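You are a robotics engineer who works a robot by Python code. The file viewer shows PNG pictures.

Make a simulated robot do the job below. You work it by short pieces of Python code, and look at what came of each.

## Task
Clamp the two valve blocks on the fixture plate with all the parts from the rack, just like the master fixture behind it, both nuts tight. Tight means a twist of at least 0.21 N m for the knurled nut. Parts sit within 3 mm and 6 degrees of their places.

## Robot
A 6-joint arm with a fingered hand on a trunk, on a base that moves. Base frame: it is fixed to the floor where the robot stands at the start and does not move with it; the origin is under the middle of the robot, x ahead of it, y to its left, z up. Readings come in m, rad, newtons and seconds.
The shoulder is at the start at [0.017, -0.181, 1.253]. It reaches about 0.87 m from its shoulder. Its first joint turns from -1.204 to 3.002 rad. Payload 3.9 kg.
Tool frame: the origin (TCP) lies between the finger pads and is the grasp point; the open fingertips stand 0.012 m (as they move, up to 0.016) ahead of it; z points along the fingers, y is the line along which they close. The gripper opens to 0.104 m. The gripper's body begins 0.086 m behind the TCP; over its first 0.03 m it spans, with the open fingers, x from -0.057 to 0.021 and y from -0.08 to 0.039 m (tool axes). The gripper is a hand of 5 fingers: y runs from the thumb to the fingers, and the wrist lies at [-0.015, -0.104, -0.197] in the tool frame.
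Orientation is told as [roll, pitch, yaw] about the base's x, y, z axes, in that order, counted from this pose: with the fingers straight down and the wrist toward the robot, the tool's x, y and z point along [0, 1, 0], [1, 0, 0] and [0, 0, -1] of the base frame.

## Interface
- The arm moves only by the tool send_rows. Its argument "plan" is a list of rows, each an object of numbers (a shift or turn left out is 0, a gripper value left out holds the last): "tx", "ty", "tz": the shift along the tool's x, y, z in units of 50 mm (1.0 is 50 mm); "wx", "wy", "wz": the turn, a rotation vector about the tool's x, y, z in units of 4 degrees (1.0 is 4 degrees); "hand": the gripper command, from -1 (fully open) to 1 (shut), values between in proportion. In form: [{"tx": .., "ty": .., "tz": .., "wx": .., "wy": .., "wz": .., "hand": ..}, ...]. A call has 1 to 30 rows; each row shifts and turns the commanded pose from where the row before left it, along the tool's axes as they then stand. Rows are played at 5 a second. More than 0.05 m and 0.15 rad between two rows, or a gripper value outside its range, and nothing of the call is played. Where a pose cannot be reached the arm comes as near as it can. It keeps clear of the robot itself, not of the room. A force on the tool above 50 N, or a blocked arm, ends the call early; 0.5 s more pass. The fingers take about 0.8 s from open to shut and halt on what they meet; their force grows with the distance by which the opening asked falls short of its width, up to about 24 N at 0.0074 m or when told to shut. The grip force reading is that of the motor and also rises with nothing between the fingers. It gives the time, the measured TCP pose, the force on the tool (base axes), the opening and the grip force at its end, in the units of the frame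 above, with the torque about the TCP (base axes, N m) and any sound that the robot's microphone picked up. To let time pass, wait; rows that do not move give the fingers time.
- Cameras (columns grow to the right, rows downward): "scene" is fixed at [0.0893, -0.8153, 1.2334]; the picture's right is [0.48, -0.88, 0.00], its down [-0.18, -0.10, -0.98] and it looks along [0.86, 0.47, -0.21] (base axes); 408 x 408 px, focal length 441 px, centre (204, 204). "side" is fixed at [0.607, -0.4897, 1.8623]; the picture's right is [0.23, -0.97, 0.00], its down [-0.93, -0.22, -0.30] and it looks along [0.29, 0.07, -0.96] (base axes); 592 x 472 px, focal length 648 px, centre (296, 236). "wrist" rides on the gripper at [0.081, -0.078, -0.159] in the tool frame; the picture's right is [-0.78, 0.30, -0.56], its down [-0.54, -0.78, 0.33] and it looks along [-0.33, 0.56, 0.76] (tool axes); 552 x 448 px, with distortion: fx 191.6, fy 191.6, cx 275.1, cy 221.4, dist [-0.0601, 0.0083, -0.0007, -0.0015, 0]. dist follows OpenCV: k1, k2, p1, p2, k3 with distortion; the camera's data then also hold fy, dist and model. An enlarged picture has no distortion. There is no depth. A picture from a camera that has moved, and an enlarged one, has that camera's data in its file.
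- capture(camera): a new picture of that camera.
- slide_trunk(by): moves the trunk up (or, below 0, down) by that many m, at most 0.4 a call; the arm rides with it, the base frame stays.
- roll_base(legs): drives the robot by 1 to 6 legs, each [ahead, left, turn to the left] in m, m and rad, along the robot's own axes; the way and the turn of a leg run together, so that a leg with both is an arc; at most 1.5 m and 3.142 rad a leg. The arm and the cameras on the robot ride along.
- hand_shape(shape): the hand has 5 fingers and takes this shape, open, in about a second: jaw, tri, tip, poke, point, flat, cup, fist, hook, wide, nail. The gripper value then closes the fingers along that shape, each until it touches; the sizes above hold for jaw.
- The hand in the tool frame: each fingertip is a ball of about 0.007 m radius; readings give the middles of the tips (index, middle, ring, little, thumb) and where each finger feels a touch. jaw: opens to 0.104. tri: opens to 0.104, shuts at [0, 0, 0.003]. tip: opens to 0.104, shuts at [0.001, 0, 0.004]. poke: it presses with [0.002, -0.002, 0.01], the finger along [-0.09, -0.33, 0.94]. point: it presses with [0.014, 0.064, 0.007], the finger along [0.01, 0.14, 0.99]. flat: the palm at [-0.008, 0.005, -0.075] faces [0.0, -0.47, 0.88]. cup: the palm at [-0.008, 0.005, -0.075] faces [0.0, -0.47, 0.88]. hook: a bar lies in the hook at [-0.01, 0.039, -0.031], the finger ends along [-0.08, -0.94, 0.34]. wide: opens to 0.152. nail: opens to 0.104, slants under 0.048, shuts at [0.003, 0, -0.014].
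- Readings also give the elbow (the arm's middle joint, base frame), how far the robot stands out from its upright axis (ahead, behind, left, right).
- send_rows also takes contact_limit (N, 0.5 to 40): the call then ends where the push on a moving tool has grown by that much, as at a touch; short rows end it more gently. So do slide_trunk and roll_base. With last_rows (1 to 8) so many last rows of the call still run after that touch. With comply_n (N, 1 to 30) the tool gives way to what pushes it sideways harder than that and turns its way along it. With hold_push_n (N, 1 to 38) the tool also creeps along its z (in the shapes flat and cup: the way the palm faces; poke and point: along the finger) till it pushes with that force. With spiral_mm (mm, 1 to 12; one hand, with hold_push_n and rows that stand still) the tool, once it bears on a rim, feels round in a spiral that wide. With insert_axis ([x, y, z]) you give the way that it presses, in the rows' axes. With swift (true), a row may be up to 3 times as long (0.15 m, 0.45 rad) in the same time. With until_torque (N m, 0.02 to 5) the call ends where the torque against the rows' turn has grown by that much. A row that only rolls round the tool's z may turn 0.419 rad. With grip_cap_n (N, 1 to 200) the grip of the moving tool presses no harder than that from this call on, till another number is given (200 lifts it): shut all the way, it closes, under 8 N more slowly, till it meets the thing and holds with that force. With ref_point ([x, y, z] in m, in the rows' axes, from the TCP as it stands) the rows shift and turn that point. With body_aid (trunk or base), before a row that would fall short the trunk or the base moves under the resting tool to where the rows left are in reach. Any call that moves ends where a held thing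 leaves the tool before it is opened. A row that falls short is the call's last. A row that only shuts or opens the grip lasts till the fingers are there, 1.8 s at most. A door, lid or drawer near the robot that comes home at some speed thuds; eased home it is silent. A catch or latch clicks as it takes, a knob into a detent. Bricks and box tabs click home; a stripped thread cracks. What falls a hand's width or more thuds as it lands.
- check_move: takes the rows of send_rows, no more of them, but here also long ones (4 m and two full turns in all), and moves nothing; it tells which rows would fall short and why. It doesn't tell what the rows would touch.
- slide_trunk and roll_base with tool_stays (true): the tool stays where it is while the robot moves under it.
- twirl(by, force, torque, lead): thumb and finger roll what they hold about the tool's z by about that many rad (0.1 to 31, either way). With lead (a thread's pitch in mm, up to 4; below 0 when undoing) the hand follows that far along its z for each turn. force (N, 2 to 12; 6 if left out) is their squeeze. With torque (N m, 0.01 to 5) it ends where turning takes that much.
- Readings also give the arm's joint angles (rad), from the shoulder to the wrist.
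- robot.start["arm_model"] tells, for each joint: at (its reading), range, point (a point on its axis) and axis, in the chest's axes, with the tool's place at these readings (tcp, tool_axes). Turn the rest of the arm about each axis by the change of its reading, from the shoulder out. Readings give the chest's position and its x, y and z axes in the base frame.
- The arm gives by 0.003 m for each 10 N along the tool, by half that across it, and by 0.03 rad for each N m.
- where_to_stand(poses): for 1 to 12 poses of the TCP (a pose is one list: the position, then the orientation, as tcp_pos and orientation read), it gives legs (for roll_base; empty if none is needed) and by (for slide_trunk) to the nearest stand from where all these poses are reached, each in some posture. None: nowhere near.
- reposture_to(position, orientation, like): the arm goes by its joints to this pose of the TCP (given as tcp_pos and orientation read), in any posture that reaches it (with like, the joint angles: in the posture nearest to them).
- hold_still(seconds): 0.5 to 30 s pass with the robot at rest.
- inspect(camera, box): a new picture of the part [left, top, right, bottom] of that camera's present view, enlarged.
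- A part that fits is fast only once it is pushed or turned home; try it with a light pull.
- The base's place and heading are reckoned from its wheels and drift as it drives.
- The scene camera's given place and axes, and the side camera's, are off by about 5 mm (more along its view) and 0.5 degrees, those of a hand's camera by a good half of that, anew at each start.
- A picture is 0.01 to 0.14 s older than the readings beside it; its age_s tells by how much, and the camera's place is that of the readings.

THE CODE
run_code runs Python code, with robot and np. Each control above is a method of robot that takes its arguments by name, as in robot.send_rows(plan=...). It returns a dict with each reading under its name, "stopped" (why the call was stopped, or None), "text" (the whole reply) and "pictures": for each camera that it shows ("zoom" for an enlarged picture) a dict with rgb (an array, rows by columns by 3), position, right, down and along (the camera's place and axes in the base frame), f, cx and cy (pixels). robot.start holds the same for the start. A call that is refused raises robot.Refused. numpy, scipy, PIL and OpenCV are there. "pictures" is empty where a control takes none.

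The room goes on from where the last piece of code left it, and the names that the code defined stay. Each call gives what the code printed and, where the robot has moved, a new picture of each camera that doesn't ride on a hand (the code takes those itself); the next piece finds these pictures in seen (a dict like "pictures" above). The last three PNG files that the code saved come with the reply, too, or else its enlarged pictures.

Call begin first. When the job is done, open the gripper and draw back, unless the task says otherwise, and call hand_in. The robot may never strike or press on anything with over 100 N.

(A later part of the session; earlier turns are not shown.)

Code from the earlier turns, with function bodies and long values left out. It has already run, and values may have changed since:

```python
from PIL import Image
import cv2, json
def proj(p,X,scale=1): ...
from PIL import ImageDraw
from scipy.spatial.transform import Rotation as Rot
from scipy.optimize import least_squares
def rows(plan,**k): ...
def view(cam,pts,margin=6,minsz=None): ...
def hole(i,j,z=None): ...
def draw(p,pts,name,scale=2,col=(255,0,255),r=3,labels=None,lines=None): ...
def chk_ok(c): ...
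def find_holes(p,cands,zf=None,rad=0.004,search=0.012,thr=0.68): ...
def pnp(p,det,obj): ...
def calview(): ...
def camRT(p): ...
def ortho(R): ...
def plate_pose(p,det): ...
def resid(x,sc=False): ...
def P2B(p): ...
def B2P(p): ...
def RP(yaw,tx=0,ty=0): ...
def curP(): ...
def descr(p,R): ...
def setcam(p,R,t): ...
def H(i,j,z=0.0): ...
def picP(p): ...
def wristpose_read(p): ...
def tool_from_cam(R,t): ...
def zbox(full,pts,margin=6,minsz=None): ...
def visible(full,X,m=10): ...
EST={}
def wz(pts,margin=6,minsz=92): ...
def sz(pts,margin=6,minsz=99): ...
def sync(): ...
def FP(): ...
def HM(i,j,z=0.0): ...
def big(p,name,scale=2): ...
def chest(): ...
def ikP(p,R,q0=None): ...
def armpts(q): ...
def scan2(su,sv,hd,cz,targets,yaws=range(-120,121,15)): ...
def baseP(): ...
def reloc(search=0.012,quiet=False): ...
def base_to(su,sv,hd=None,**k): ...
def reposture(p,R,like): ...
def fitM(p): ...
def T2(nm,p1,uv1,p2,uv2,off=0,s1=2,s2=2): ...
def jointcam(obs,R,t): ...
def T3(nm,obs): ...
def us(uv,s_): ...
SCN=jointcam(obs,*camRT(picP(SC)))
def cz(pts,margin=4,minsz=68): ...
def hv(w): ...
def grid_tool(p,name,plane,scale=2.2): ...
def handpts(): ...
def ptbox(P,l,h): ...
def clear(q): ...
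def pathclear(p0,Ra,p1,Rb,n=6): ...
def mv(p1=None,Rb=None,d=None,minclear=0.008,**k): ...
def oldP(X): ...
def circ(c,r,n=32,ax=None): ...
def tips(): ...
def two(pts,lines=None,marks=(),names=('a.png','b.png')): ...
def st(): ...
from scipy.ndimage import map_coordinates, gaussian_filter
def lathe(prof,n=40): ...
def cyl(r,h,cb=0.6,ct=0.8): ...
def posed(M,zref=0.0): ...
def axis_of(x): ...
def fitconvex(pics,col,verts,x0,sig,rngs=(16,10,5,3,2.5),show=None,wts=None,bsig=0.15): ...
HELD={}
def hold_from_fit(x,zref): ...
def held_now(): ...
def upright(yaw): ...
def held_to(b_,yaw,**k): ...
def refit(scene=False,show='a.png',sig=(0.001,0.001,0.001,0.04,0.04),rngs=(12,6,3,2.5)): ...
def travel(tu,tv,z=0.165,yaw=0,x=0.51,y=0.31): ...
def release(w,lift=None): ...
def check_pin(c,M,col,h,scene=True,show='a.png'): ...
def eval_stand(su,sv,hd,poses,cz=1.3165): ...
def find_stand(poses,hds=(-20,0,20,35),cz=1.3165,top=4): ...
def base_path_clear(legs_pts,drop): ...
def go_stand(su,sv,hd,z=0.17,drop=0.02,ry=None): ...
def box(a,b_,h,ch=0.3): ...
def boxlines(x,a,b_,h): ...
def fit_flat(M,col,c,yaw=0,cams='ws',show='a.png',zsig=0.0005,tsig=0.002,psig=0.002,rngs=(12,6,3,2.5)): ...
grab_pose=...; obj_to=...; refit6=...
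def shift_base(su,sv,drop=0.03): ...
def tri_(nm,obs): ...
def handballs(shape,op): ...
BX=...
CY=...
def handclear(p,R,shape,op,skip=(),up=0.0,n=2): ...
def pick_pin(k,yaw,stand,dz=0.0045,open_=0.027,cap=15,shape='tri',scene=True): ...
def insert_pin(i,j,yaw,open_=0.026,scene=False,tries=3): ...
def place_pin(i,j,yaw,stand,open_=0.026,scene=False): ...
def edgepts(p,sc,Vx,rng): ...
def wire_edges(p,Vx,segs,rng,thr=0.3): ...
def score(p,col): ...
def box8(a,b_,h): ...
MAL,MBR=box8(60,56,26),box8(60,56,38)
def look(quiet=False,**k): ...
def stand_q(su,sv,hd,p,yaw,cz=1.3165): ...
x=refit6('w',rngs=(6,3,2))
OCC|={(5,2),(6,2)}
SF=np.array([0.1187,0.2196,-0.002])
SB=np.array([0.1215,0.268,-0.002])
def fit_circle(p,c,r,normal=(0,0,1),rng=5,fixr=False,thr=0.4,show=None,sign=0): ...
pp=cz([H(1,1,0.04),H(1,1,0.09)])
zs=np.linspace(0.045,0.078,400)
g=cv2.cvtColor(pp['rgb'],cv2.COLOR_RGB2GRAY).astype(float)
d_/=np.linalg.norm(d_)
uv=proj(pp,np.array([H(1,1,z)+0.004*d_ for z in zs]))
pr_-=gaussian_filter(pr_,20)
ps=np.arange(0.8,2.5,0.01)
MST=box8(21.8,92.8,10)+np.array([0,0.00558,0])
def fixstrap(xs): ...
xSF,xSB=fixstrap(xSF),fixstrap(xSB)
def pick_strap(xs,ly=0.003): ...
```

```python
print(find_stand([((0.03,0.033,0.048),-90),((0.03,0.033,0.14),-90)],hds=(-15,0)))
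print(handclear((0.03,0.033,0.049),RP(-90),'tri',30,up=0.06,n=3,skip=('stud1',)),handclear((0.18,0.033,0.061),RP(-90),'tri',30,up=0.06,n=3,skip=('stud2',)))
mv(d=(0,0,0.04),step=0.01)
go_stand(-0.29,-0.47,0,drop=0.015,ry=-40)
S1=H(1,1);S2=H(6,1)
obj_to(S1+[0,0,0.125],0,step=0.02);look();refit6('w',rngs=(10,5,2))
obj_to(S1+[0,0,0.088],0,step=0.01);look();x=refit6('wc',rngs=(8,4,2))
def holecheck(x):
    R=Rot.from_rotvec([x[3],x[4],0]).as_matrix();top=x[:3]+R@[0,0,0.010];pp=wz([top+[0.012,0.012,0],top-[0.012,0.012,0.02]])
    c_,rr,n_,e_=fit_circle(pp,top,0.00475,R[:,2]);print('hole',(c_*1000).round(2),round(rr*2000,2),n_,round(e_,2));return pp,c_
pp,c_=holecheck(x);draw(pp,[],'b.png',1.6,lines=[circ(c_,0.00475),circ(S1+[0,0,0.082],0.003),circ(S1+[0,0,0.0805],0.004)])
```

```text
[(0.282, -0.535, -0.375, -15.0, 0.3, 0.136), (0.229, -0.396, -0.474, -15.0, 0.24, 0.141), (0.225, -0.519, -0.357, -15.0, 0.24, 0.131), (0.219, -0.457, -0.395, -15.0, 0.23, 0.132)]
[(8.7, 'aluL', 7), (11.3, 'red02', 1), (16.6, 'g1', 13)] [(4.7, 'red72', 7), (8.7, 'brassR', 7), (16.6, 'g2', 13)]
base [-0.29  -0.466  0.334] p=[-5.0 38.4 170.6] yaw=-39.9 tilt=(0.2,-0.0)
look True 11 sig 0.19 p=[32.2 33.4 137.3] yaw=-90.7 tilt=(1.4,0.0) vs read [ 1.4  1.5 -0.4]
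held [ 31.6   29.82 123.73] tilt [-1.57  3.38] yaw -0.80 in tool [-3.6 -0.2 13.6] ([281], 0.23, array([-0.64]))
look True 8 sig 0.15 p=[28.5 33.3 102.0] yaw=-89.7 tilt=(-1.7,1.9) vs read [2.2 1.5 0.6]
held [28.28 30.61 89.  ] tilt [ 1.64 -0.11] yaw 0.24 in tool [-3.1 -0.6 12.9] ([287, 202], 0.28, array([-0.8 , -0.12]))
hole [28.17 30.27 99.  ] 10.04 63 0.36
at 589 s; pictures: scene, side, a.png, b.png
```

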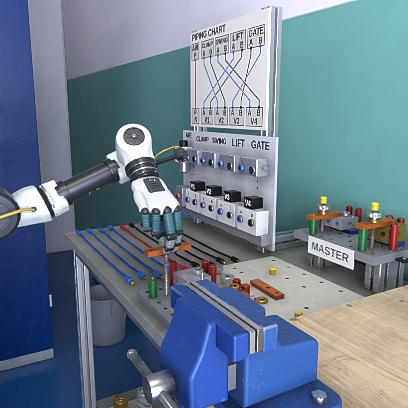

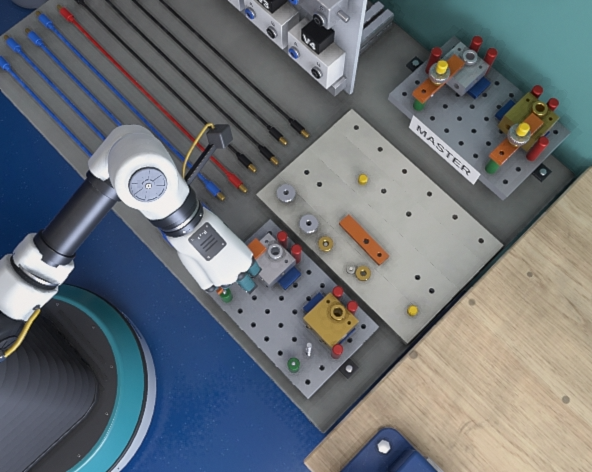

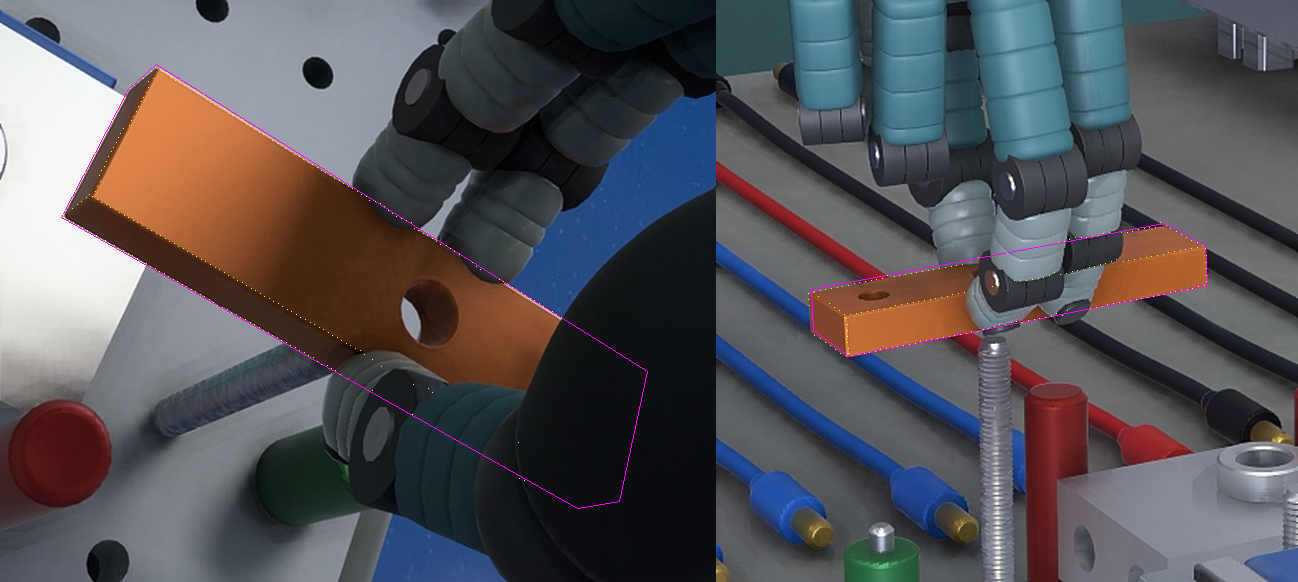

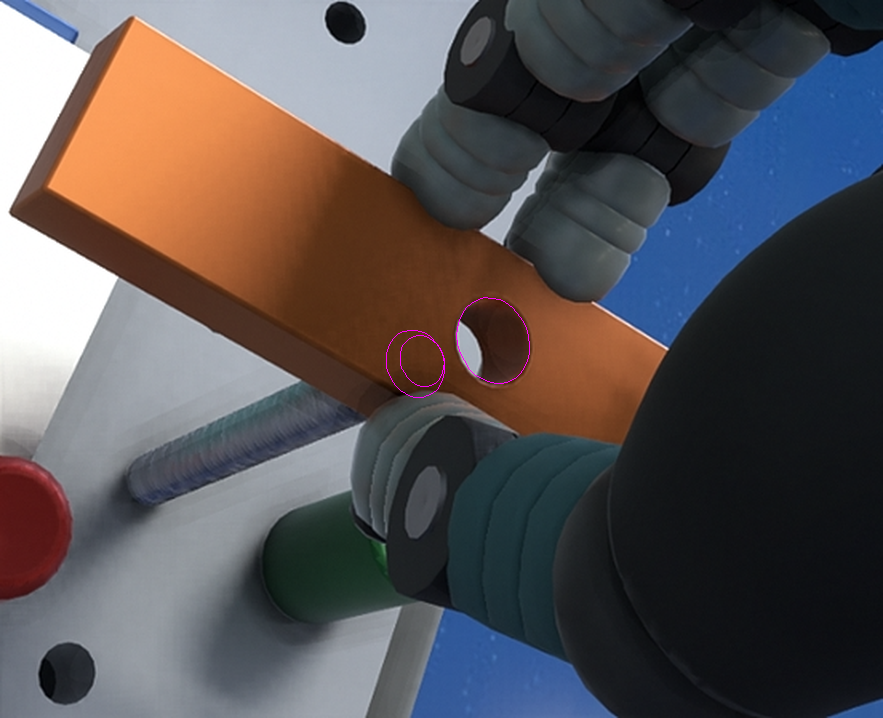

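```python
obj_to(S1+[0,0,0.0855],0);look();x=refit6('wc',rngs=(6,3,2))
if np.hypot(*(x[:2]-S1[:2]))>0.0009:
    mv(d=np.r_[0.7*(S1[:2]-x[:2]),0]);look();x=refit6('wc',rngs=(6,3,2))
r=mv(d=np.r_[0.6*(S1[:2]-x[:2]),-(x[2]-0.082)],step=0.0015,contact_limit=2.5)
if not r['stopped']: r=mv(d=(0,0,-0.014),step=0.002,contact_limit=3)
st();look();x=refit6('wc',rngs=(8,4,2))
```

```text
look True 8 sig 0.15 p=[30.6 33.4 98.7] yaw=-90.1 tilt=(-1.8,0.0) vs read [ 2.5  0.7 -0.4]
held [30.36 30.34 85.63] tilt [-0.23 -0.31] yaw -0.34 in tool [-3.1 -0.6 13. ] ([290, 195], 0.29, array([-0.85, -0.22]))
open 16.9 grip 11.5 F [ 0.7 -0.1 -0.9] M [-0.03  0.01 -0.01] tips [[7.8, 15.2, 4.0], [-9.4, 15.0, 3.5], [-0.6, -17.3, 2.7]] touch [[0.0084, 0.011, 0.0047], [-0.0092, 0.0105, 0.0039], None, None, [0.0004, -0.011, 0.003]] 
look True 8 sig 0.12 p=[30.2 32.6 80.5] yaw=-90.1 tilt=(-1.8,0.1) vs read [ 0.6  2.6 -1.3]
held [30.05 29.53 67.46] tilt [-0.3  -0.44] yaw -0.28 in tool [-3.  -0.6 13. ] ([292, 205], 0.38, array([-1.02, -0.23]))
at 592 s; pictures: scene, side, a.png
```

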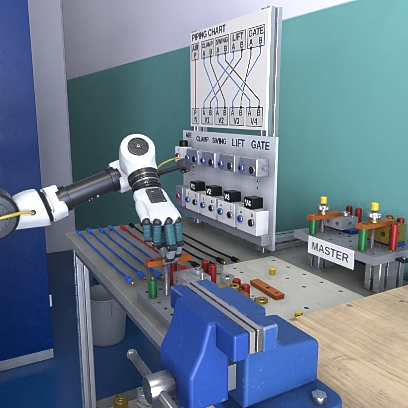

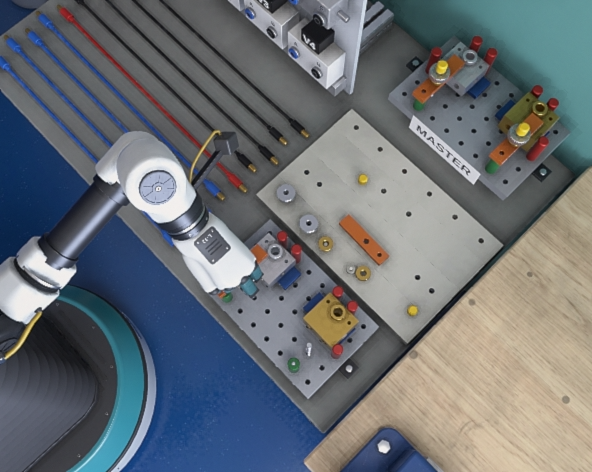

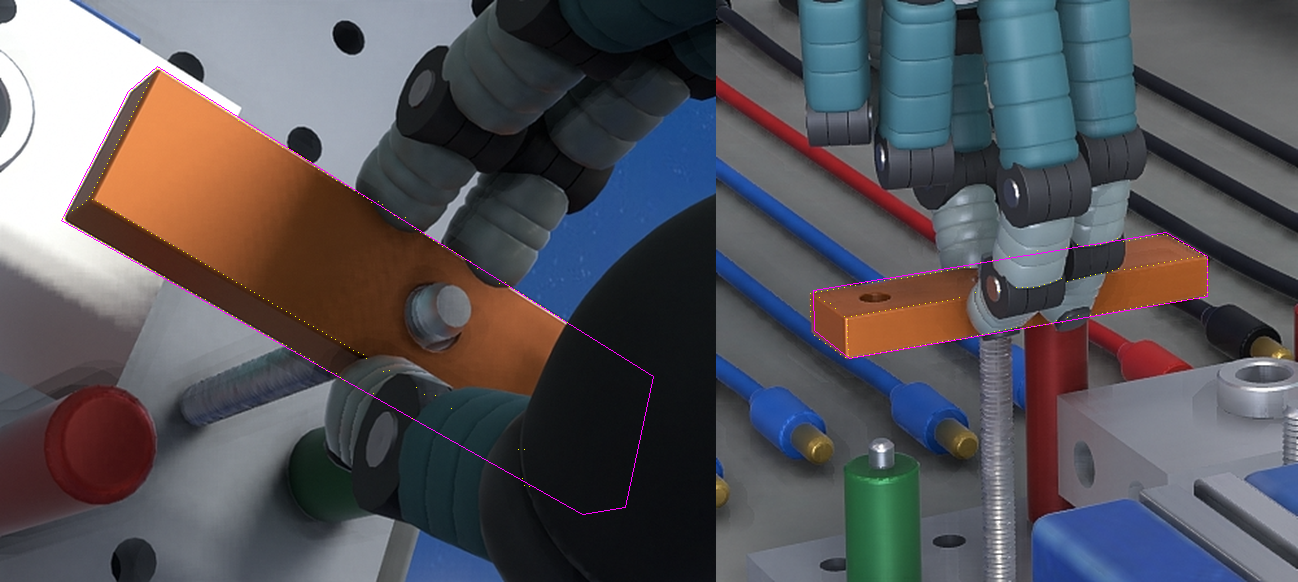

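```python
r=mv(d=np.r_[0.5*(S1[:2]-x[:2]),0.0445-x[2]],step=0.003,contact_limit=3);look();x=refit6('wc',rngs=(6,3,2),show='b.png')
heel=x[:3]+Rot.from_rotvec([0,0,x[5]]).apply([0,-0.03,0]);print('heel',heel*1000)
if not r['stopped'] and np.hypot(heel[0]-0.03,heel[1])<0.0014:
    r=mv(d=(0.5*(0.03-heel[0]),0.5*(0-heel[1]),-(x[2]-0.036)-0.002),step=0.0015,contact_limit=3.5);st();look();x=refit6('wc',rngs=(6,3,2))
```

```text
look True 9 sig 0.09 p=[29.6 32.5 56.8] yaw=-90.1 tilt=(-1.8,0.1) vs read [ 1.7  1.3 -0.2]
held [29.45 29.48 43.71] tilt [-0.54 -0.27] yaw -0.26 in tool [-3.  -0.6 13. ] ([290, 215], 0.44, array([-0.77, -0.25]))
heel [29.3171 -0.5163 43.7144]
open 16.9 grip 12.0 F [-0.7  0.7  1.6] M [ 0.02  0.04 -0.01] tips [[7.8, 15.2, 4.0], [-9.4, 15.0, 3.5], [-0.6, -17.3, 2.7]] touch [[0.0088, 0.0109, 0.0036], [-0.0087, 0.01, 0.0042], None, None, [0.0007, -0.0111, 0.0027]] 
look True 8 sig 0.09 p=[30.5 33.0 48.8] yaw=-90.1 tilt=(-1.8,0.2) vs read [1.1 0.4 0.7]
held [30.36 29.72 35.84] tilt [-0.07 -0.02] yaw -0.27 in tool [-3.3 -0.5 12.9] ([266, 209], 0.37, array([-1.  , -0.54]))
at 596 s; pictures: scene, side, b.png, a.png
```

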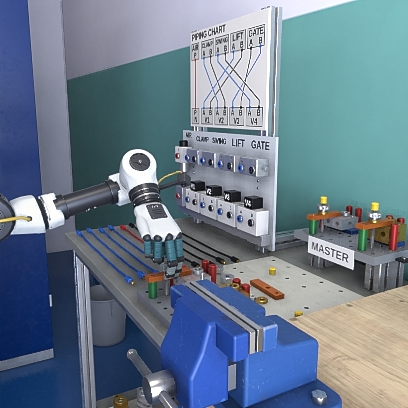

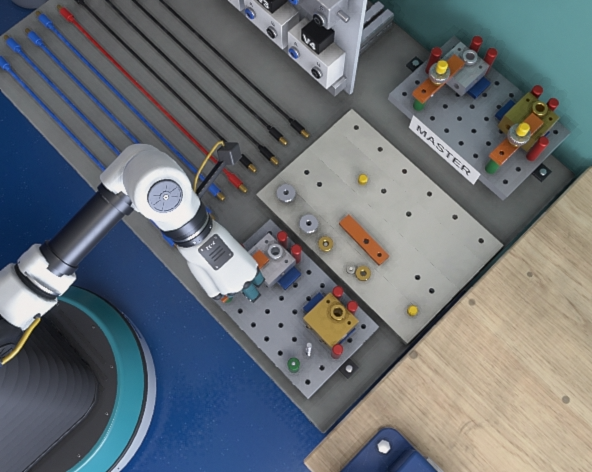

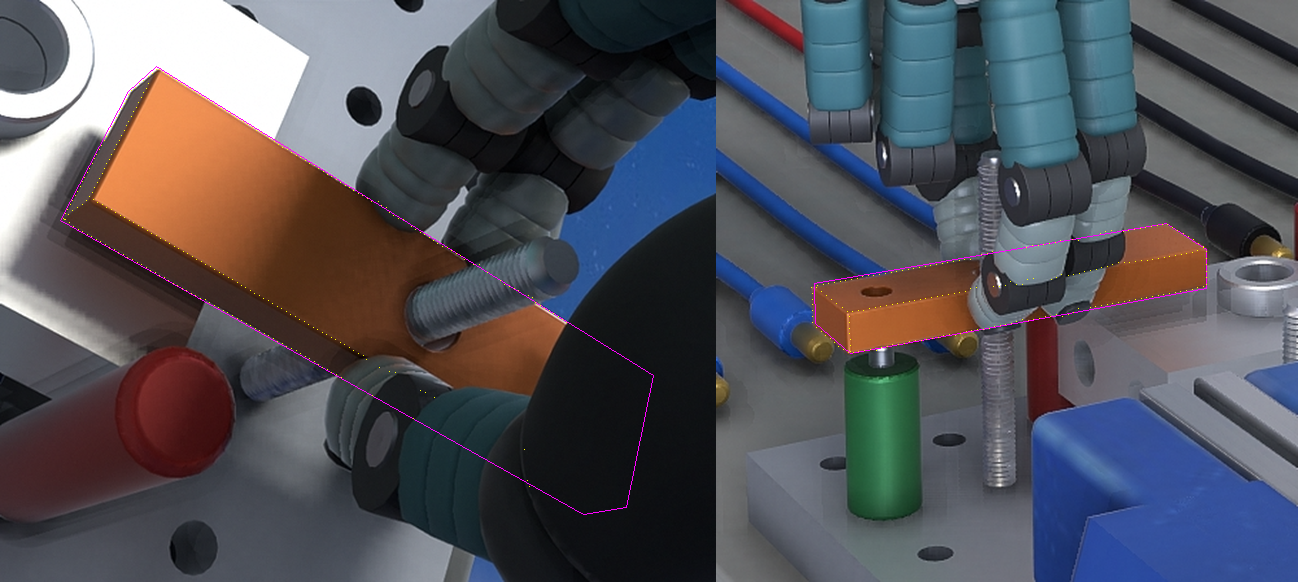

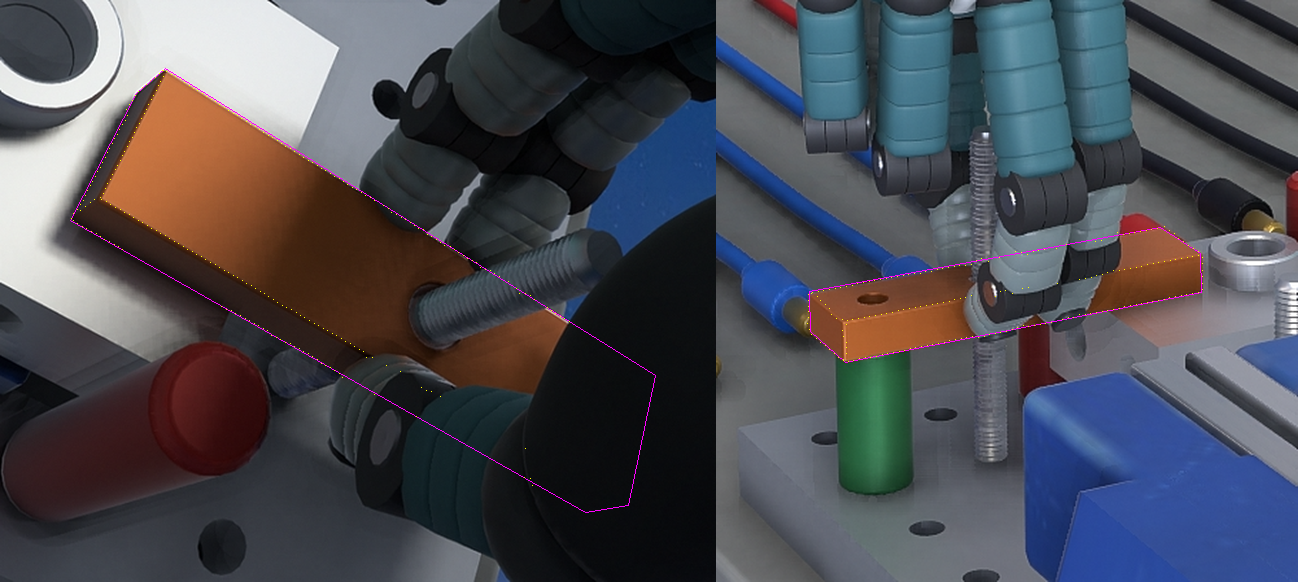

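```python
release(0.030)
mv(d=(0,0,0.06),step=0.01);look()
x=fit_flat(MST,None,S1+[0,0,0.036],yaw=0,cams='wc',show='c.png',rngs=(6,3,2),tsig=0.01)
BX['strapL']=([0.019,-0.011,0.036],[0.041,0.082,0.046]);BX.pop('sF')
mv(d=(0,0,0.06))
go_stand(-0.21,-0.37,0,ry=-10)
pick_strap(xSF,ly=0.002)
```

```text
open 29.7 grip 0.0 F [0.  0.3 0.4] M [ 0.02 -0.01 -0.02] tips [[9.4, 21.2, 4.1], [-9.3, 22.0, 4.8], [0.0, -23.3, 3.0]] touch None 
look True 10 sig 0.15 p=[31.1 32.1 108.3] yaw=-90.1 tilt=(-1.8,0.1) vs read [1.3 0.6 0.5]
at [29.94 29.81 35.73] tilt [-0.03  0.67] yaw -0.48 ([315, 221], 0.23, array([-1.04, -0.61]))
base [-0.211 -0.376  0.022] p=[67.3 140.1 167.9] yaw=-9.7 tilt=(0.2,0.1)
[(16.1, 'peg', 1), (20.3, 'w2', 0), (26.1, 'w1', 1)]
look True 21 sig 0.04 p=[115.6 218.9 120.8] yaw=-2.4 tilt=(0.0,-0.2) vs read [ 0.1 -0.3  0.1]
look True 12 sig 0.03 p=[116.1 217.9 39.2] yaw=-2.4 tilt=(0.6,0.2) vs read [-1.6 -0.5 -0.1]
at [118.64 219.47  -2.02] tilt [ 0.17 -0.15] yaw 87.66 ([338], 0.14, array([-0.57]))
look True 7 sig 0.04 p=[116.5 220.7 16.3] yaw=-2.4 tilt=(1.4,0.1) vs read [-0.8 -1.4 -0.1]
look True 7 sig 0.04 p=[117.4 219.4 11.0] yaw=-2.4 tilt=(0.9,-0.1) vs read [-1.6 -0.1 -0.8]
open 29.7 grip 0.2 F [-0.9 -0.5  1.6] M [ 0.06  0.02 -0.02] tips [[9.4, 21.2, 4.1], [-9.4, 22.0, 4.0], [0.0, -23.3, 3.0]] touch [[0.0117, 0.0231, 0.0127], None, None, None, None] 
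open 17.4 grip 12.4 F [0.2 0.2 2.3] M [ 0.06 -0.01 -0.01] tips [[8.7, 15.2, 4.3], [-8.9, 15.8, 4.6], [-0.2, -16.6, 3.0]] touch [[0.0079, 0.0118, 0.0059], [-0.0091, 0.0108, 0.0051], None, None, [-0.0007, -0.0112, 0.0027]] 
open 17.7 grip 12.1 F [-0.1  0.2 -0.6] M [-0.02 -0.02  0.01] tips [[7.6, 15.0, 3.5], [-8.9, 15.8, 4.6], [-0.2, -16.6, 3.0]] touch [[0.0084, 0.0112, 0.0049], [-0.0089, 0.0113, 0.0038], None, None, [0.0004, -0.0113, 0.0032]] 
look True 10 sig 0.04 p=[118.2 219.5 21.9] yaw=-2.4 tilt=(1.0,-0.1) vs read [-1.1 -0.3 -0.4]
held [119.12 219.17   8.91] tilt [ 1.26 -0.04] yaw 87.65 in tool [-0.9 -0.1 13. ] ([301, 160], 0.25, array([-0.33, -0.77]))
at 614 s; pictures: scene, side, c.png, b.png, a.png
```

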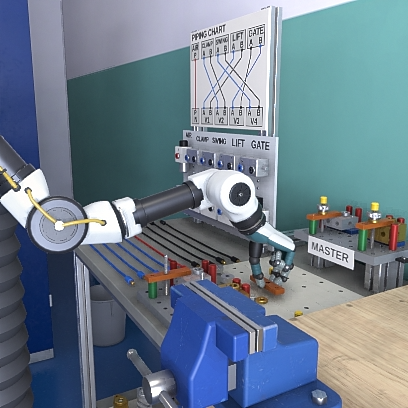

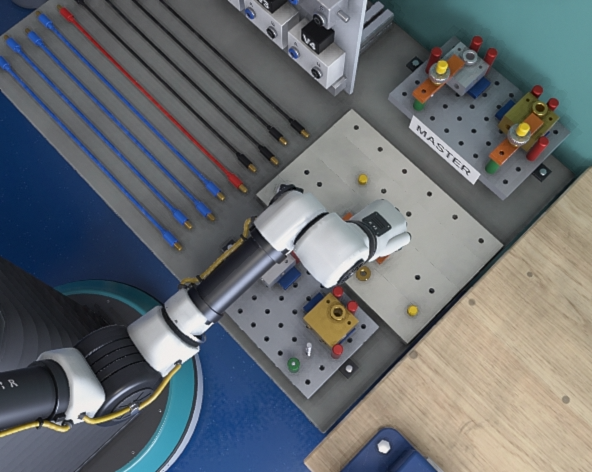

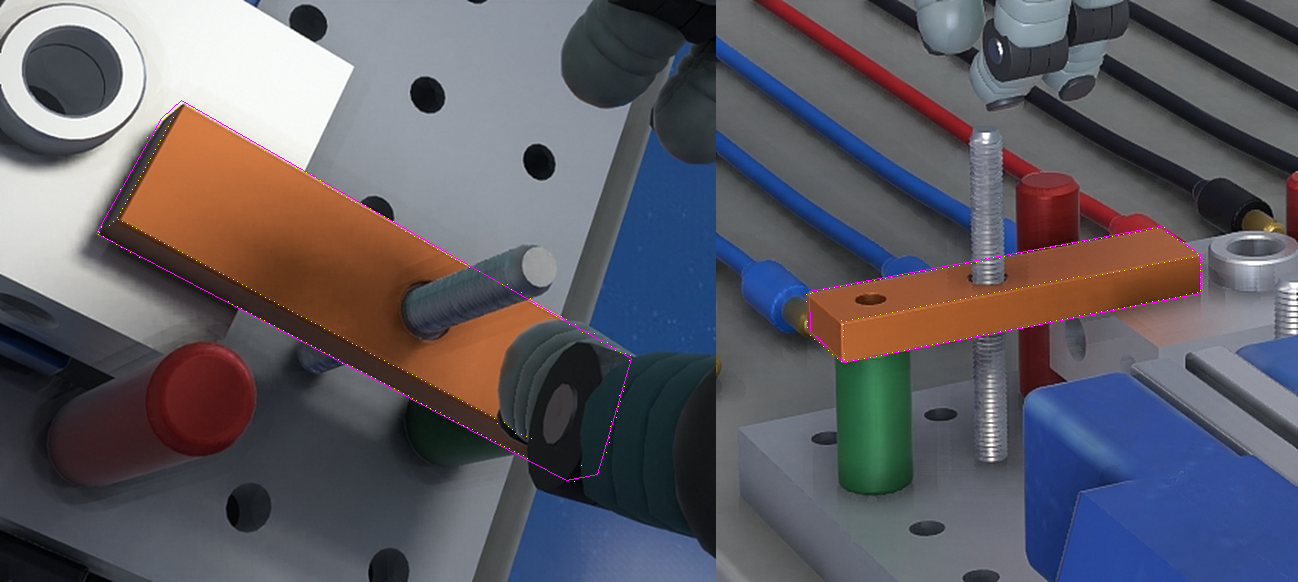

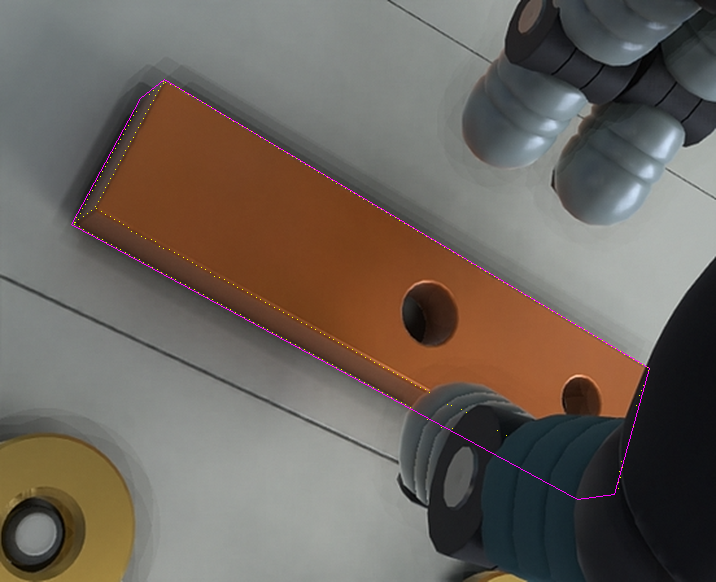

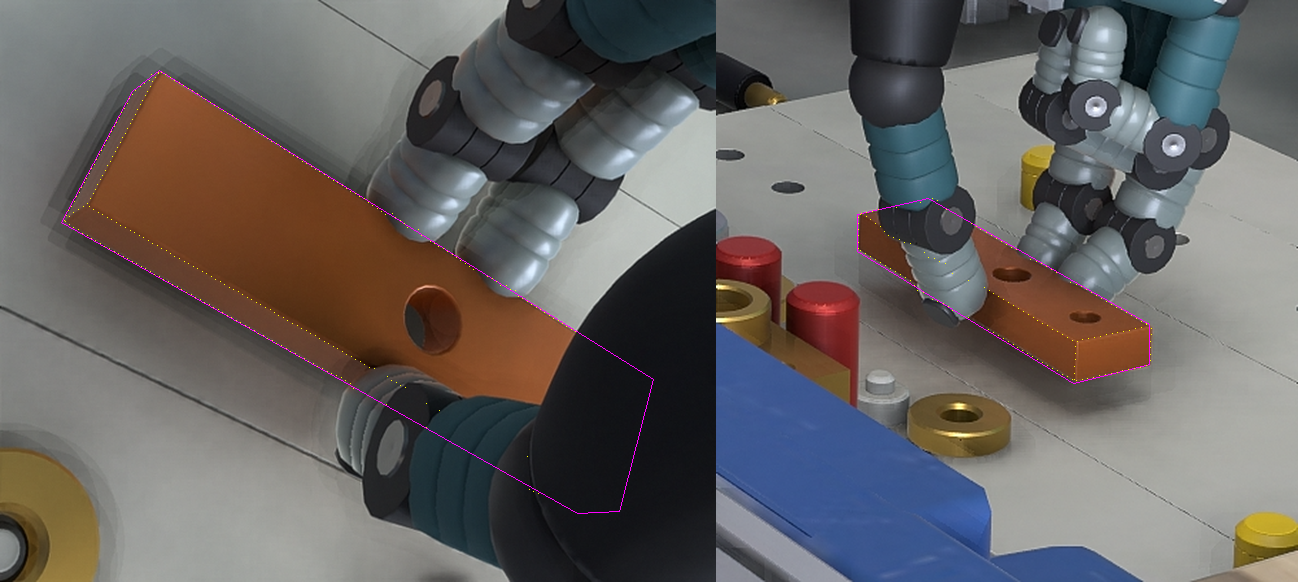

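```python
mv(d=(0,0,0.04),step=0.01)
go_stand(-0.16,-0.47,0,drop=0.015,ry=-40)
obj_to(S2+[0,0,0.135],0,step=0.02);look();refit6('wc',rngs=(10,5,2))
obj_to(S2+[0,0,0.102],0,step=0.01);look();x=refit6('wc',rngs=(8,4,2))
obj_to(S2+[0,0,0.0985],0);look();x=refit6('wc',rngs=(6,3,2))
```

```text
base [-0.209 -0.375 -0.197] p=[72.0 132.8 170.6] yaw=-40.1 tilt=(0.1,-0.2)
base [-0.16  -0.467  0.204] p=[118.7 40.2 171.1] yaw=-39.9 tilt=(-0.1,0.0)
look True 15 sig 0.29 p=[180.0 31.0 147.9] yaw=-90.1 tilt=(2.2,-0.2) vs read [-0.4  0.1 -0.6]
held [179.35  29.48 134.86] tilt [-1.22  1.93] yaw 0.36 in tool [-1.4 -0.2 13. ] ([295, 224], 0.36, array([-0.48, -0.26]))
look True 12 sig 0.38 p=[180.2 31.4 115.3] yaw=-90.3 tilt=(0.2,1.1) vs read [ 0.   1.8 -0.1]
held [180.06  30.12 101.99] tilt [ 0.1  -0.44] yaw 0.12 in tool [-1.5 -0.  13.3] ([294, 213], 0.32, array([-0.37, -0.07]))
look True 12 sig 0.36 p=[180.8 31.4 111.4] yaw=-90.3 tilt=(0.5,0.6) vs read [1.2 0.5 0.4]
held [180.42  30.15  98.26] tilt [-0.12  1.41] yaw 0.26 in tool [-1.4 -0.2 13.1] ([296, 214], 0.29, array([-0.47, -0.13]))
at 625 s; pictures: scene, side, a.png
```

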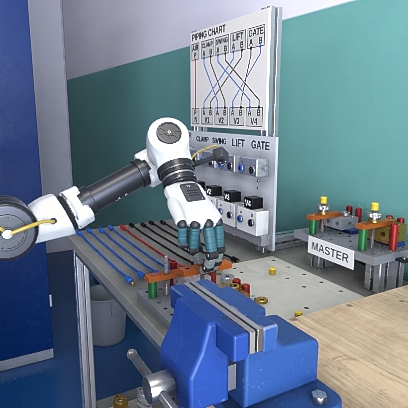

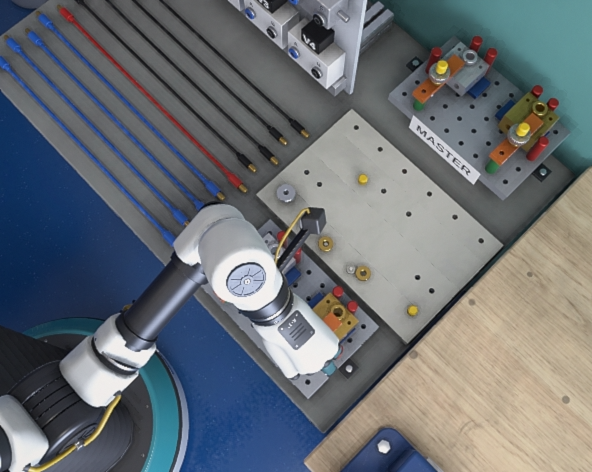

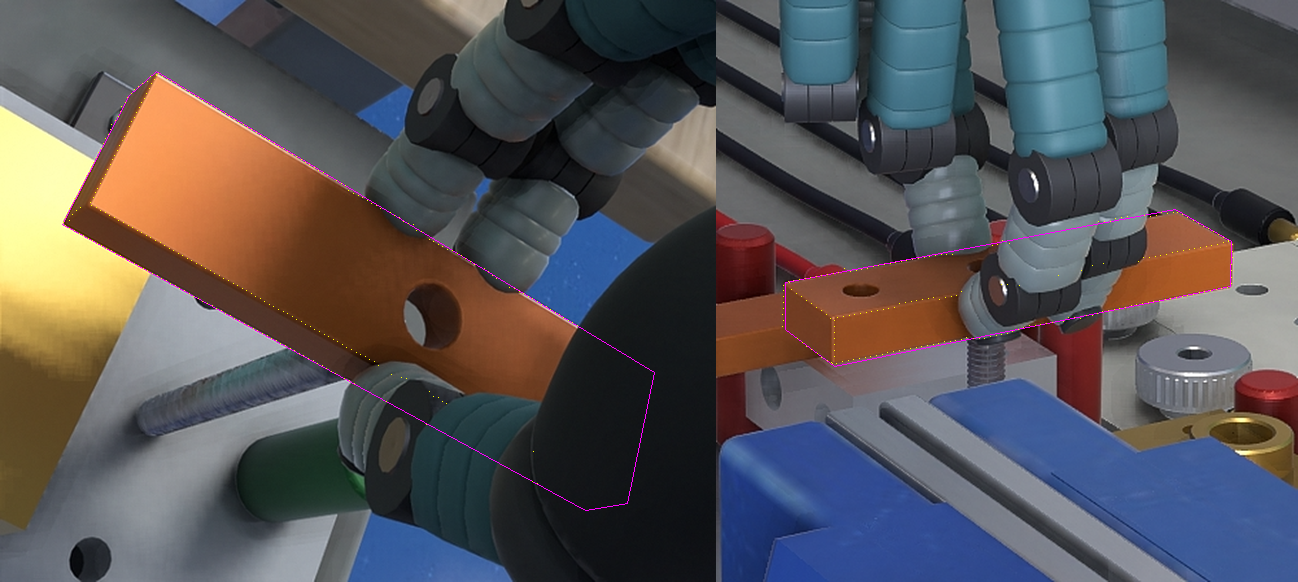

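```python
r=mv(d=np.r_[0.6*(S2[:2]-x[:2]),-(x[2]-0.095)],step=0.0015,contact_limit=2.5)
if not r['stopped']: r=mv(d=(0,0,-0.014),step=0.002,contact_limit=3)
TS=(0.0005,0.0005,0.0003,0.003,0.003,0.02)
st();look();x=refit6('w',rngs=(6,3,2),sig=TS)
if not r['stopped']:
    r=mv(d=np.r_[0.5*(S2[:2]-x[:2]),0.0565-x[2]],step=0.003,contact_limit=3);look();x=refit6('w',rngs=(6,3,2),show='b.png',sig=TS)
    heel=x[:3]+Rot.from_rotvec([0,0,x[5]]).apply([0,-0.03,0]);print('heel',heel*1000)
    if not r['stopped'] and np.hypot(heel[0]-0.18,heel[1])<0.0014:
        r=mv(d=(0.5*(0.18-heel[0]),0.5*(0-heel[1]),-(x[2]-0.048)-0.002),step=0.0015,contact_limit=3.5);st();look();x=refit6('w',rngs=(6,3,2),sig=TS)
```

```text
open 17.1 grip 12.2 F [ 0.1 -0.  -0.8] M [-0.04  0.   -0.01] tips [[9.0, 15.2, 4.0], [-10.1, 15.6, 4.4], [-1.6, -16.6, 2.5]] touch [[0.009, 0.0114, 0.0047], [-0.0084, 0.0111, 0.0047], None, None, [0.0, -0.0111, 0.0023]] 
look True 12 sig 0.29 p=[180.2 31.1 94.4] yaw=-90.3 tilt=(0.5,0.6) vs read [ 0.4 -0.2 -0.4]
held [179.83  30.04  81.28] tilt [0.05 1.53] yaw 0.56 in tool [-1.2 -0.2 13.1] ([291], 0.19, array([-0.54]))
look True 12 sig 0.16 p=[180.1 32.0 69.4] yaw=-90.3 tilt=(0.6,0.5) vs read [-0.1 -0.5  0.6]
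held [179.63  30.74  56.36] tilt [0.14 1.81] yaw 1.12 in tool [-1.3 -0.3 13.1] ([299], 0.34, array([-0.8]))
heel [180.22     0.7442  56.3633]
STOPPED: stopped in row 7: the force on the tool changed by as much as was asked; the commanded pose now lies on the row's line, as far along as the tool got p=[181.5 32.4 60.6] yaw=-90.2 tilt=(0.7,0.7) F [-0.4  0.3  1.1]
open 16.9 grip 13.0 F [-0.4  0.3  1.1] M [-0.03  0.01  0.01] tips [[9.0, 15.2, 4.0], [-9.1, 15.1, 3.5], [0.6, -17.2, 3.7]] touch [[0.0088, 0.0098, 0.0036], [-0.0091, 0.01, 0.004], None, None, [0.0002, -0.0122, 0.0037]] 
look True 12 sig 0.14 p=[180.0 31.4 60.8] yaw=-90.3 tilt=(0.6,0.6) vs read [ 1.8  0.5 -0. ]
held [179.4   30.37  47.54] tilt [-0.03  1.65] yaw 0.53 in tool [-1.2 -0.4 13.2] ([273], 0.34, array([-0.76]))
at 632 s; pictures: scene, side, b.png, a.png
```

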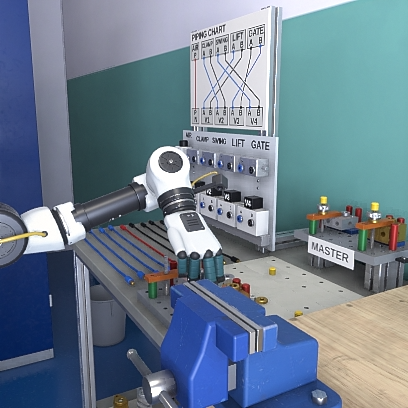

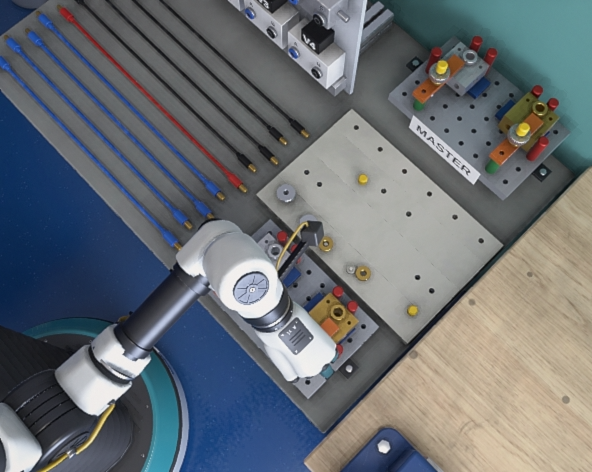

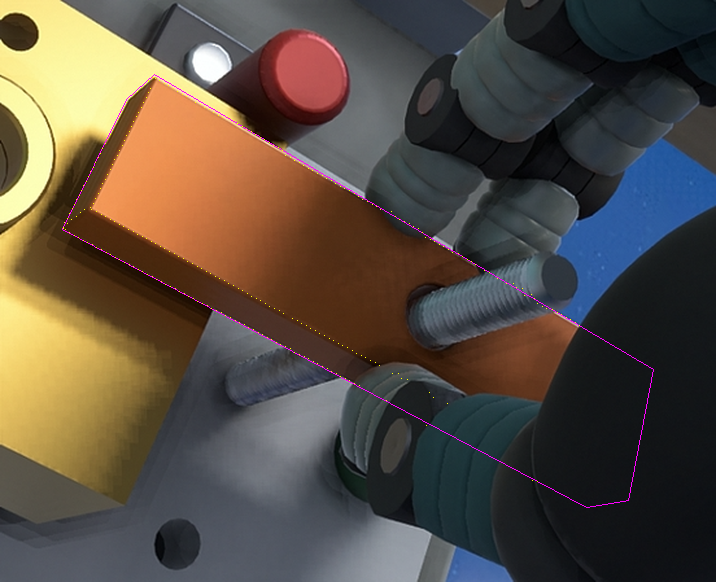

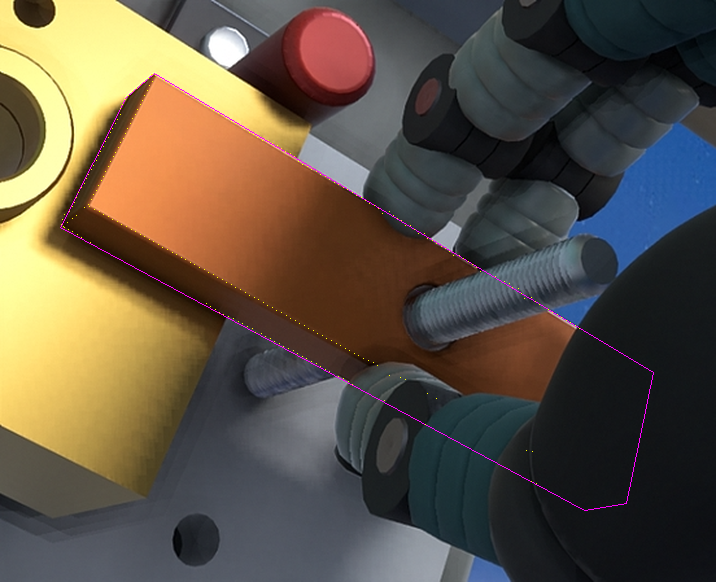

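```python
release(0.029)
mv(d=(0,0,0.06),step=0.01,contact_limit=4);look()
x=fit_flat(MST,None,S2+[0,0,0.048],yaw=0,cams='w',show='c.png',rngs=(6,3,2),tsig=0.003)
BX['strapR']=([0.169,-0.011,0.048],[0.191,0.082,0.058])
mv(d=(0,0,0.05))
W1=np.array([0.0770,0.1701,0.004]);W2=np.array([0.1512,0.1797,-0.002]);N1=np.array([-0.0281,0.1841,-0.002]);N2=np.array([0.0349,0.1734,-0.002])
for nm,c_,shape,op,z in (('w1',W1,'tri',32,0.0107),('w2',W2,'tri',32,0.0107),('w2',W2,'tip',32,0.0107),('nut1',N1,'tip',38,0.012),('nut2',N2,'tip',38,0.012)):
    print(nm,shape,[(y,handclear((c_[0],c_[1],z),RP(y),shape,op,skip=(nm,),up=0.06,n=1)[0][:2]) for y in (-90,-60,-45,-30,-15,0,15,30,45,60,90)])
```

```text
open 25.7 grip 0.2 F [-0.  -0.2  0.4] M [ 0.    0.01 -0.02] tips [[9.1, 20.9, 4.0], [-9.4, 21.2, 4.0], [-0.3, -21.9, 2.8]] touch None 
look True 12 sig 0.39 p=[180.6 31.0 120.4] yaw=-90.3 tilt=(0.6,0.7) vs read [-0.2  0.5 -0.5]
at [178.84  30.5   48.86] tilt [-0.11  0.43] yaw 0.23 ([336], 0.28, array([-1.16]))
w1 tri [(-90, (-5.2, 'nut2')), (-60, (2.6, 'nut2')), (-45, (6.2, 'red24')), (-30, (-1.9, 'red24')), (-15, (-4.0, 'red24')), (0, (1.7, 'red24')), (15, (10.1, 'nut2')), (30, (3.9, 'nut2')), (45, (-1.4, 'nut2')), (60, (-4.5, 'nut2')), (90, (-7.5, 'nut2'))]
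w2 tri [(-90, (-3.7, 'peg')), (-60, (-7.5, 'peg')), (-45, (-7.5, 'peg')), (-30, (-2.3, 'peg')), (-15, (2.9, 'peg')), (0, (2.1, 'red54')), (15, (6.1, 'red54')), (30, (8.8, 'red64')), (45, (5.8, 'peg')), (60, (0.6, 'peg')), (90, (-7.5, 'peg'))]
w2 tip [(-90, (-3.7, 'peg')), (-60, (-7.5, 'peg')), (-45, (-7.5, 'peg')), (-30, (-2.3, 'peg')), (-15, (2.9, 'peg')), (0, (2.1, 'red54')), (15, (6.1, 'red54')), (30, (8.8, 'red64')), (45, (11.4, 'peg')), (60, (6.7, 'peg')), (90, (-3.7, 'peg'))]
nut1 tip [(-90, (11.4, 'nut2')), (-60, (21.9, 'nut2')), (-45, (21.3, 'nut2')), (-30, (23.3, 'nut2')), (-15, (28.1, 'nut2')), (0, (30.6, 'nut2')), (15, (32.3, 'nut2')), (30, (27.5, 'nut2')), (45, (20.3, 'nut2')), (60, (14.5, 'nut2')), (90, (12.0, 'nut2'))]
nut2 tip [(-90, (-3.2, 'w1')), (-60, (5.8, 'red24')), (-45, (7.4, 'red24')), (-30, (5.5, 'red14')), (-15, (-2.4, 'red14')), (0, (-3.7, 'red14')), (15, (2.2, 'red24')), (30, (0.8, 'red24')), (45, (6.6, 'red24')), (60, (2.3, 'w1')), (90, (-3.2, 'w1'))]
at 637 s; pictures: scene, side, c.png
```

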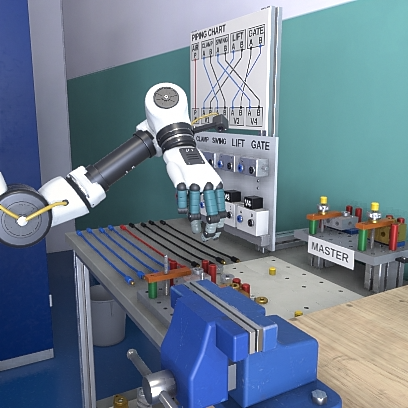

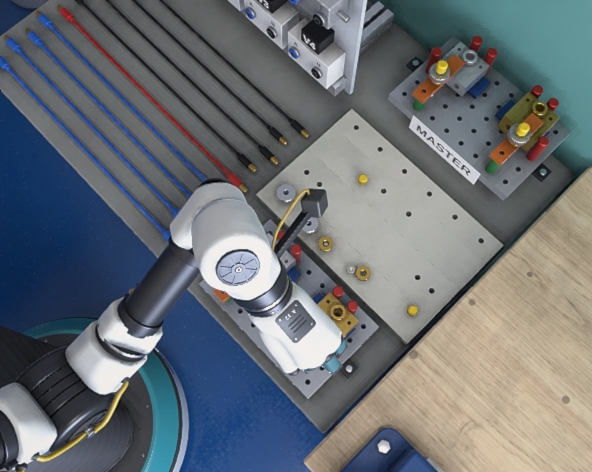

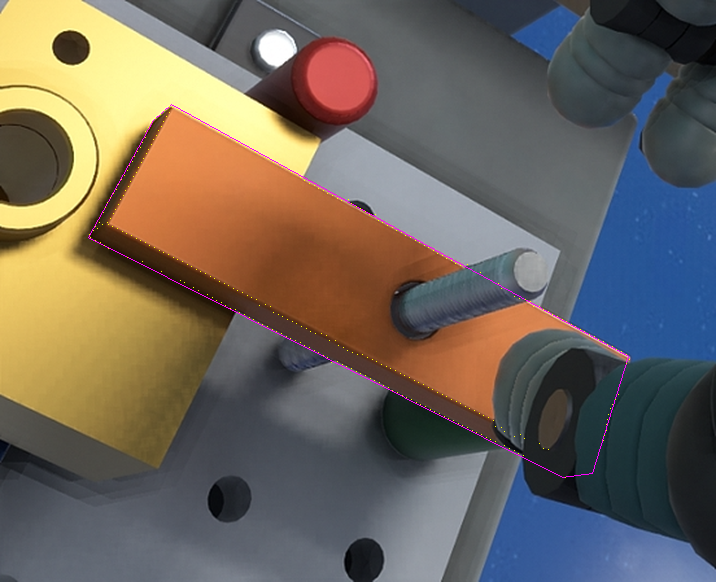

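```python
def fit_rings(pics,rings,x0,sig,rngs=(10,5,3,2),show=None,zref=0.0,thr=0.4,wts=None):
    "rings: (radius, z, mode) in mm; mode 'all', or 'near' for the half toward the camera"
    n=64;a_=np.linspace(0,2*np.pi,n,endpoint=False);M=np.concatenate([np.c_[r*np.cos(a_),r*np.sin(a_),np.full(n,z)] for r,z,m in rings])/1000
    verts=posed(M,zref);x0=np.array(x0,float);x=x0.copy();sig=np.array(sig);wts=wts or [1]*len(pics)
    for rg in rngs:
        Vx=verts(x);E=[]
        for p in pics:
            segs=[]
            for k,(r,z,m) in enumerate(rings):
                C=Vx[k*n:(k+1)*n];c=C.mean(0);d=p['position']-c;d[2]=0;d/=np.linalg.norm(d);s_=(C-c)@d/(r/1000)
                segs+=[(k*n+i,k*n+(i+1)%n) for i in range(n) if m=='all' or (m=='near' and s_[i]>0.1) or (m=='far' and s_[i]<-0.1)]
            E.append(wire_edges(p,Vx,segs,rg,thr))
        def res(x):
            Vx=verts(x);out=[]
            for p,(P,N,I),w_ in zip(pics,E,wts):
                if len(P): uv=proj(p,Vx);m=uv[I[:,0].astype(int)]*(1-I[:,2:3])+uv[I[:,1].astype(int)]*I[:,2:3];out.append(w_*((P-m)*N).sum(1))
            return np.concatenate(out)
        fs=max(0.4,rg/6)
        def f(y): r_=res(x0+y*sig);return np.r_[np.sign(r_)*fs*np.sqrt(np.log1p((r_/fs)**2)),y*0.5]
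        s_=least_squares(f,(x-x0)/sig,method='lm');x=x0+s_.x*sig
    r_=res(x);info=([len(e[0]) for e in E],round(float(np.median(np.abs(r_))),2))
    if show:
        ims=[];Vx=verts(x)
        for p,(P,N,I) in zip(pics,E):
            sc_=1.3*448/p['rgb'].shape[0];im=Image.fromarray(p['rgb']).resize((int(p['rgb'].shape[1]*sc_),int(448*1.3)),Image.LANCZOS);d=ImageDraw.Draw(im);uv=proj(p,Vx,sc_)
            for k in range(len(rings)):
                for i in range(0,n,2): d.line([tuple(uv[k*n+i]),tuple(uv[k*n+i+1])],fill=(255,0,255))
            ims.append(im)
        o=Image.new('RGB',(sum(i.width for i in ims),ims[0].height));xx=0
        for i in ims: o.paste(i,(xx,0));xx+=i.width
        o.save(show)
    return x,info
RW_=[(11.4,6,'all'),(5.48,6,'all')]
def refit_r(cams='w',show='a.png',sig=(0.001,0.001,0.0007,0.05,0.05),rngs=(10,5,3,2),quiet=False):
    b_,ax=held_now();zr=HELD['zref'];pts=[b_+[0.02,0.02,-0.01],b_+[-0.02,-0.02,0.025],b_+[0.02,-0.02,0],b_+[-0.02,0.02,0]]
    pics=[{'w':wz,'s':sz,'c':cz}[k](pts,3) for k in cams];rv=np.cross([0,0,1.],ax)
    x,info=fit_rings(pics,HELD['rings'],np.r_[b_+zr*ax,rv[:2]],sig,rngs=rngs,show=show,zref=zr)
    hold_from_fit(x,zr);b2,a2=held_now()
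    if not quiet: print('held base',(b2*1000).round(2),'lean',np.degrees(a2[:2]).round(2),'in tool',(HELD['b']*1000).round(1),info)
    return b2,a2
def see_rings(c,rings,zr,cams='w',show='b.png',sig=(0.001,0.001,0.0003,0.01,0.01),rngs=(6,3,2)):
    c=np.array(c,float);pts=[c+[0.02,0.02,-0.01],c+[-0.02,-0.02,0.025],c+[0.02,-0.02,0],c+[-0.02,0.02,0]]
    pics=[{'w':wz,'s':sz,'c':cz}[k](pts,3) for k in cams]
    x,info=fit_rings(pics,rings,np.r_[c+[0,0,zr],0,0],sig,rngs=rngs,show=show,zref=zr);ax=axis_of(x);b_=x[:3]-zr*ax
    print('part base',(b_*1000).round(2),'lean',np.degrees(ax[:2]).round(2),info);return b_,ax
rows([{'hand':hv(0.032)}],grip_cap_n=8)
go_stand(-0.20,-0.38,0,ry=0)
mv((W1[0],W1[1],0.12),RP(17));look()
mv((W1[0],W1[1],0.035),RP(17),step=0.012,contact_limit=3);look();see_rings(W1,RW_,0.006)
r=mv((W1[0],W1[1],0.016),RP(17),step=0.005,contact_limit=3);look()
r=mv((W1[0],W1[1],0.0108),RP(17),step=0.0015,contact_limit=2);look();st()
HELD.clear();HELD.update(rings=RW_,zref=0.006,b=EST['R'].T@(W1-EST['p']),ax=EST['R'].T@np.array([0,0,1.]))
rows([{'hand':1.0}],grip_cap_n=8);st()
r=mv(d=(0,0,0.012),step=0.003,pad=2);st();look();refit_r('wc',rngs=(14,8,4,2))
```

```text
base [-0.197 -0.38   0.011] p=[78.6 131.1 168.9] yaw=0.1 tilt=(0.1,0.3)
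look True 24 sig 0.05 p=[76.9 169.9 120.6] yaw=17.2 tilt=(0.1,0.2) vs read [-0.8  0.4  1.3]
look True 14 sig 0.03 p=[77.5 168.5 34.6] yaw=17.1 tilt=(-0.2,-0.1) vs read [ 0.6  0.5 -0.5]
part base [ 77.36 170.46   4.43] lean [-0.38 -0.41] ([115], 0.18)
look True 8 sig 0.04 p=[76.5 170.5 15.9] yaw=17.1 tilt=(-0.2,-0.1) vs read [0.5 0.3 0.3]
look True 6 sig 0.17 p=[77.9 169.9 11.6] yaw=16.5 tilt=(0.1,-0.3) vs read [0.1 0.7 0.4]
open 29.3 grip 0.0 F [-0.5 -0.2 -0.3] M [-0.02 -0.01  0.  ] tips [[8.7, 22.8, 4.2], [-8.9, 23.5, 3.5], [-1.4, -23.9, 3.1]] touch None 
open 15.1 grip 8.0 F [ 0.1 -0.1 -0.2] M [ 0.01 -0.03  0.  ] tips [[9.2, 14.3, 3.4], [-8.4, 14.9, 4.2], [0.1, -17.5, 3.0]] touch [[0.0065, 0.01, 0.004], [-0.0045, 0.01, 0.0039], None, None, [-0.0009, -0.011, 0.0027]] 
open 15.4 grip 7.7 F [-0.  -0.2 -0.2] M [-0.04  0.02 -0.03] tips [[8.8, 15.8, 3.7], [-9.2, 15.5, 3.7], [0.1, -15.5, 2.6]] touch [[0.0071, 0.0097, 0.004], [-0.005, 0.0122, 0.0038], None, None, [-0.0011, -0.0107, 0.0031]] 
look True 9 sig 0.05 p=[77.8 170.8 23.2] yaw=16.6 tilt=(0.1,-0.4) vs read [0.3 0.4 0.5]
held base [ 77.83 173.39  15.67] lean [ 0.05 -7.26] in tool [-0.7  2.5  7.5] ([98, 81], 0.85)
at 654 s; pictures: scene, side, b.png, a.png
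```

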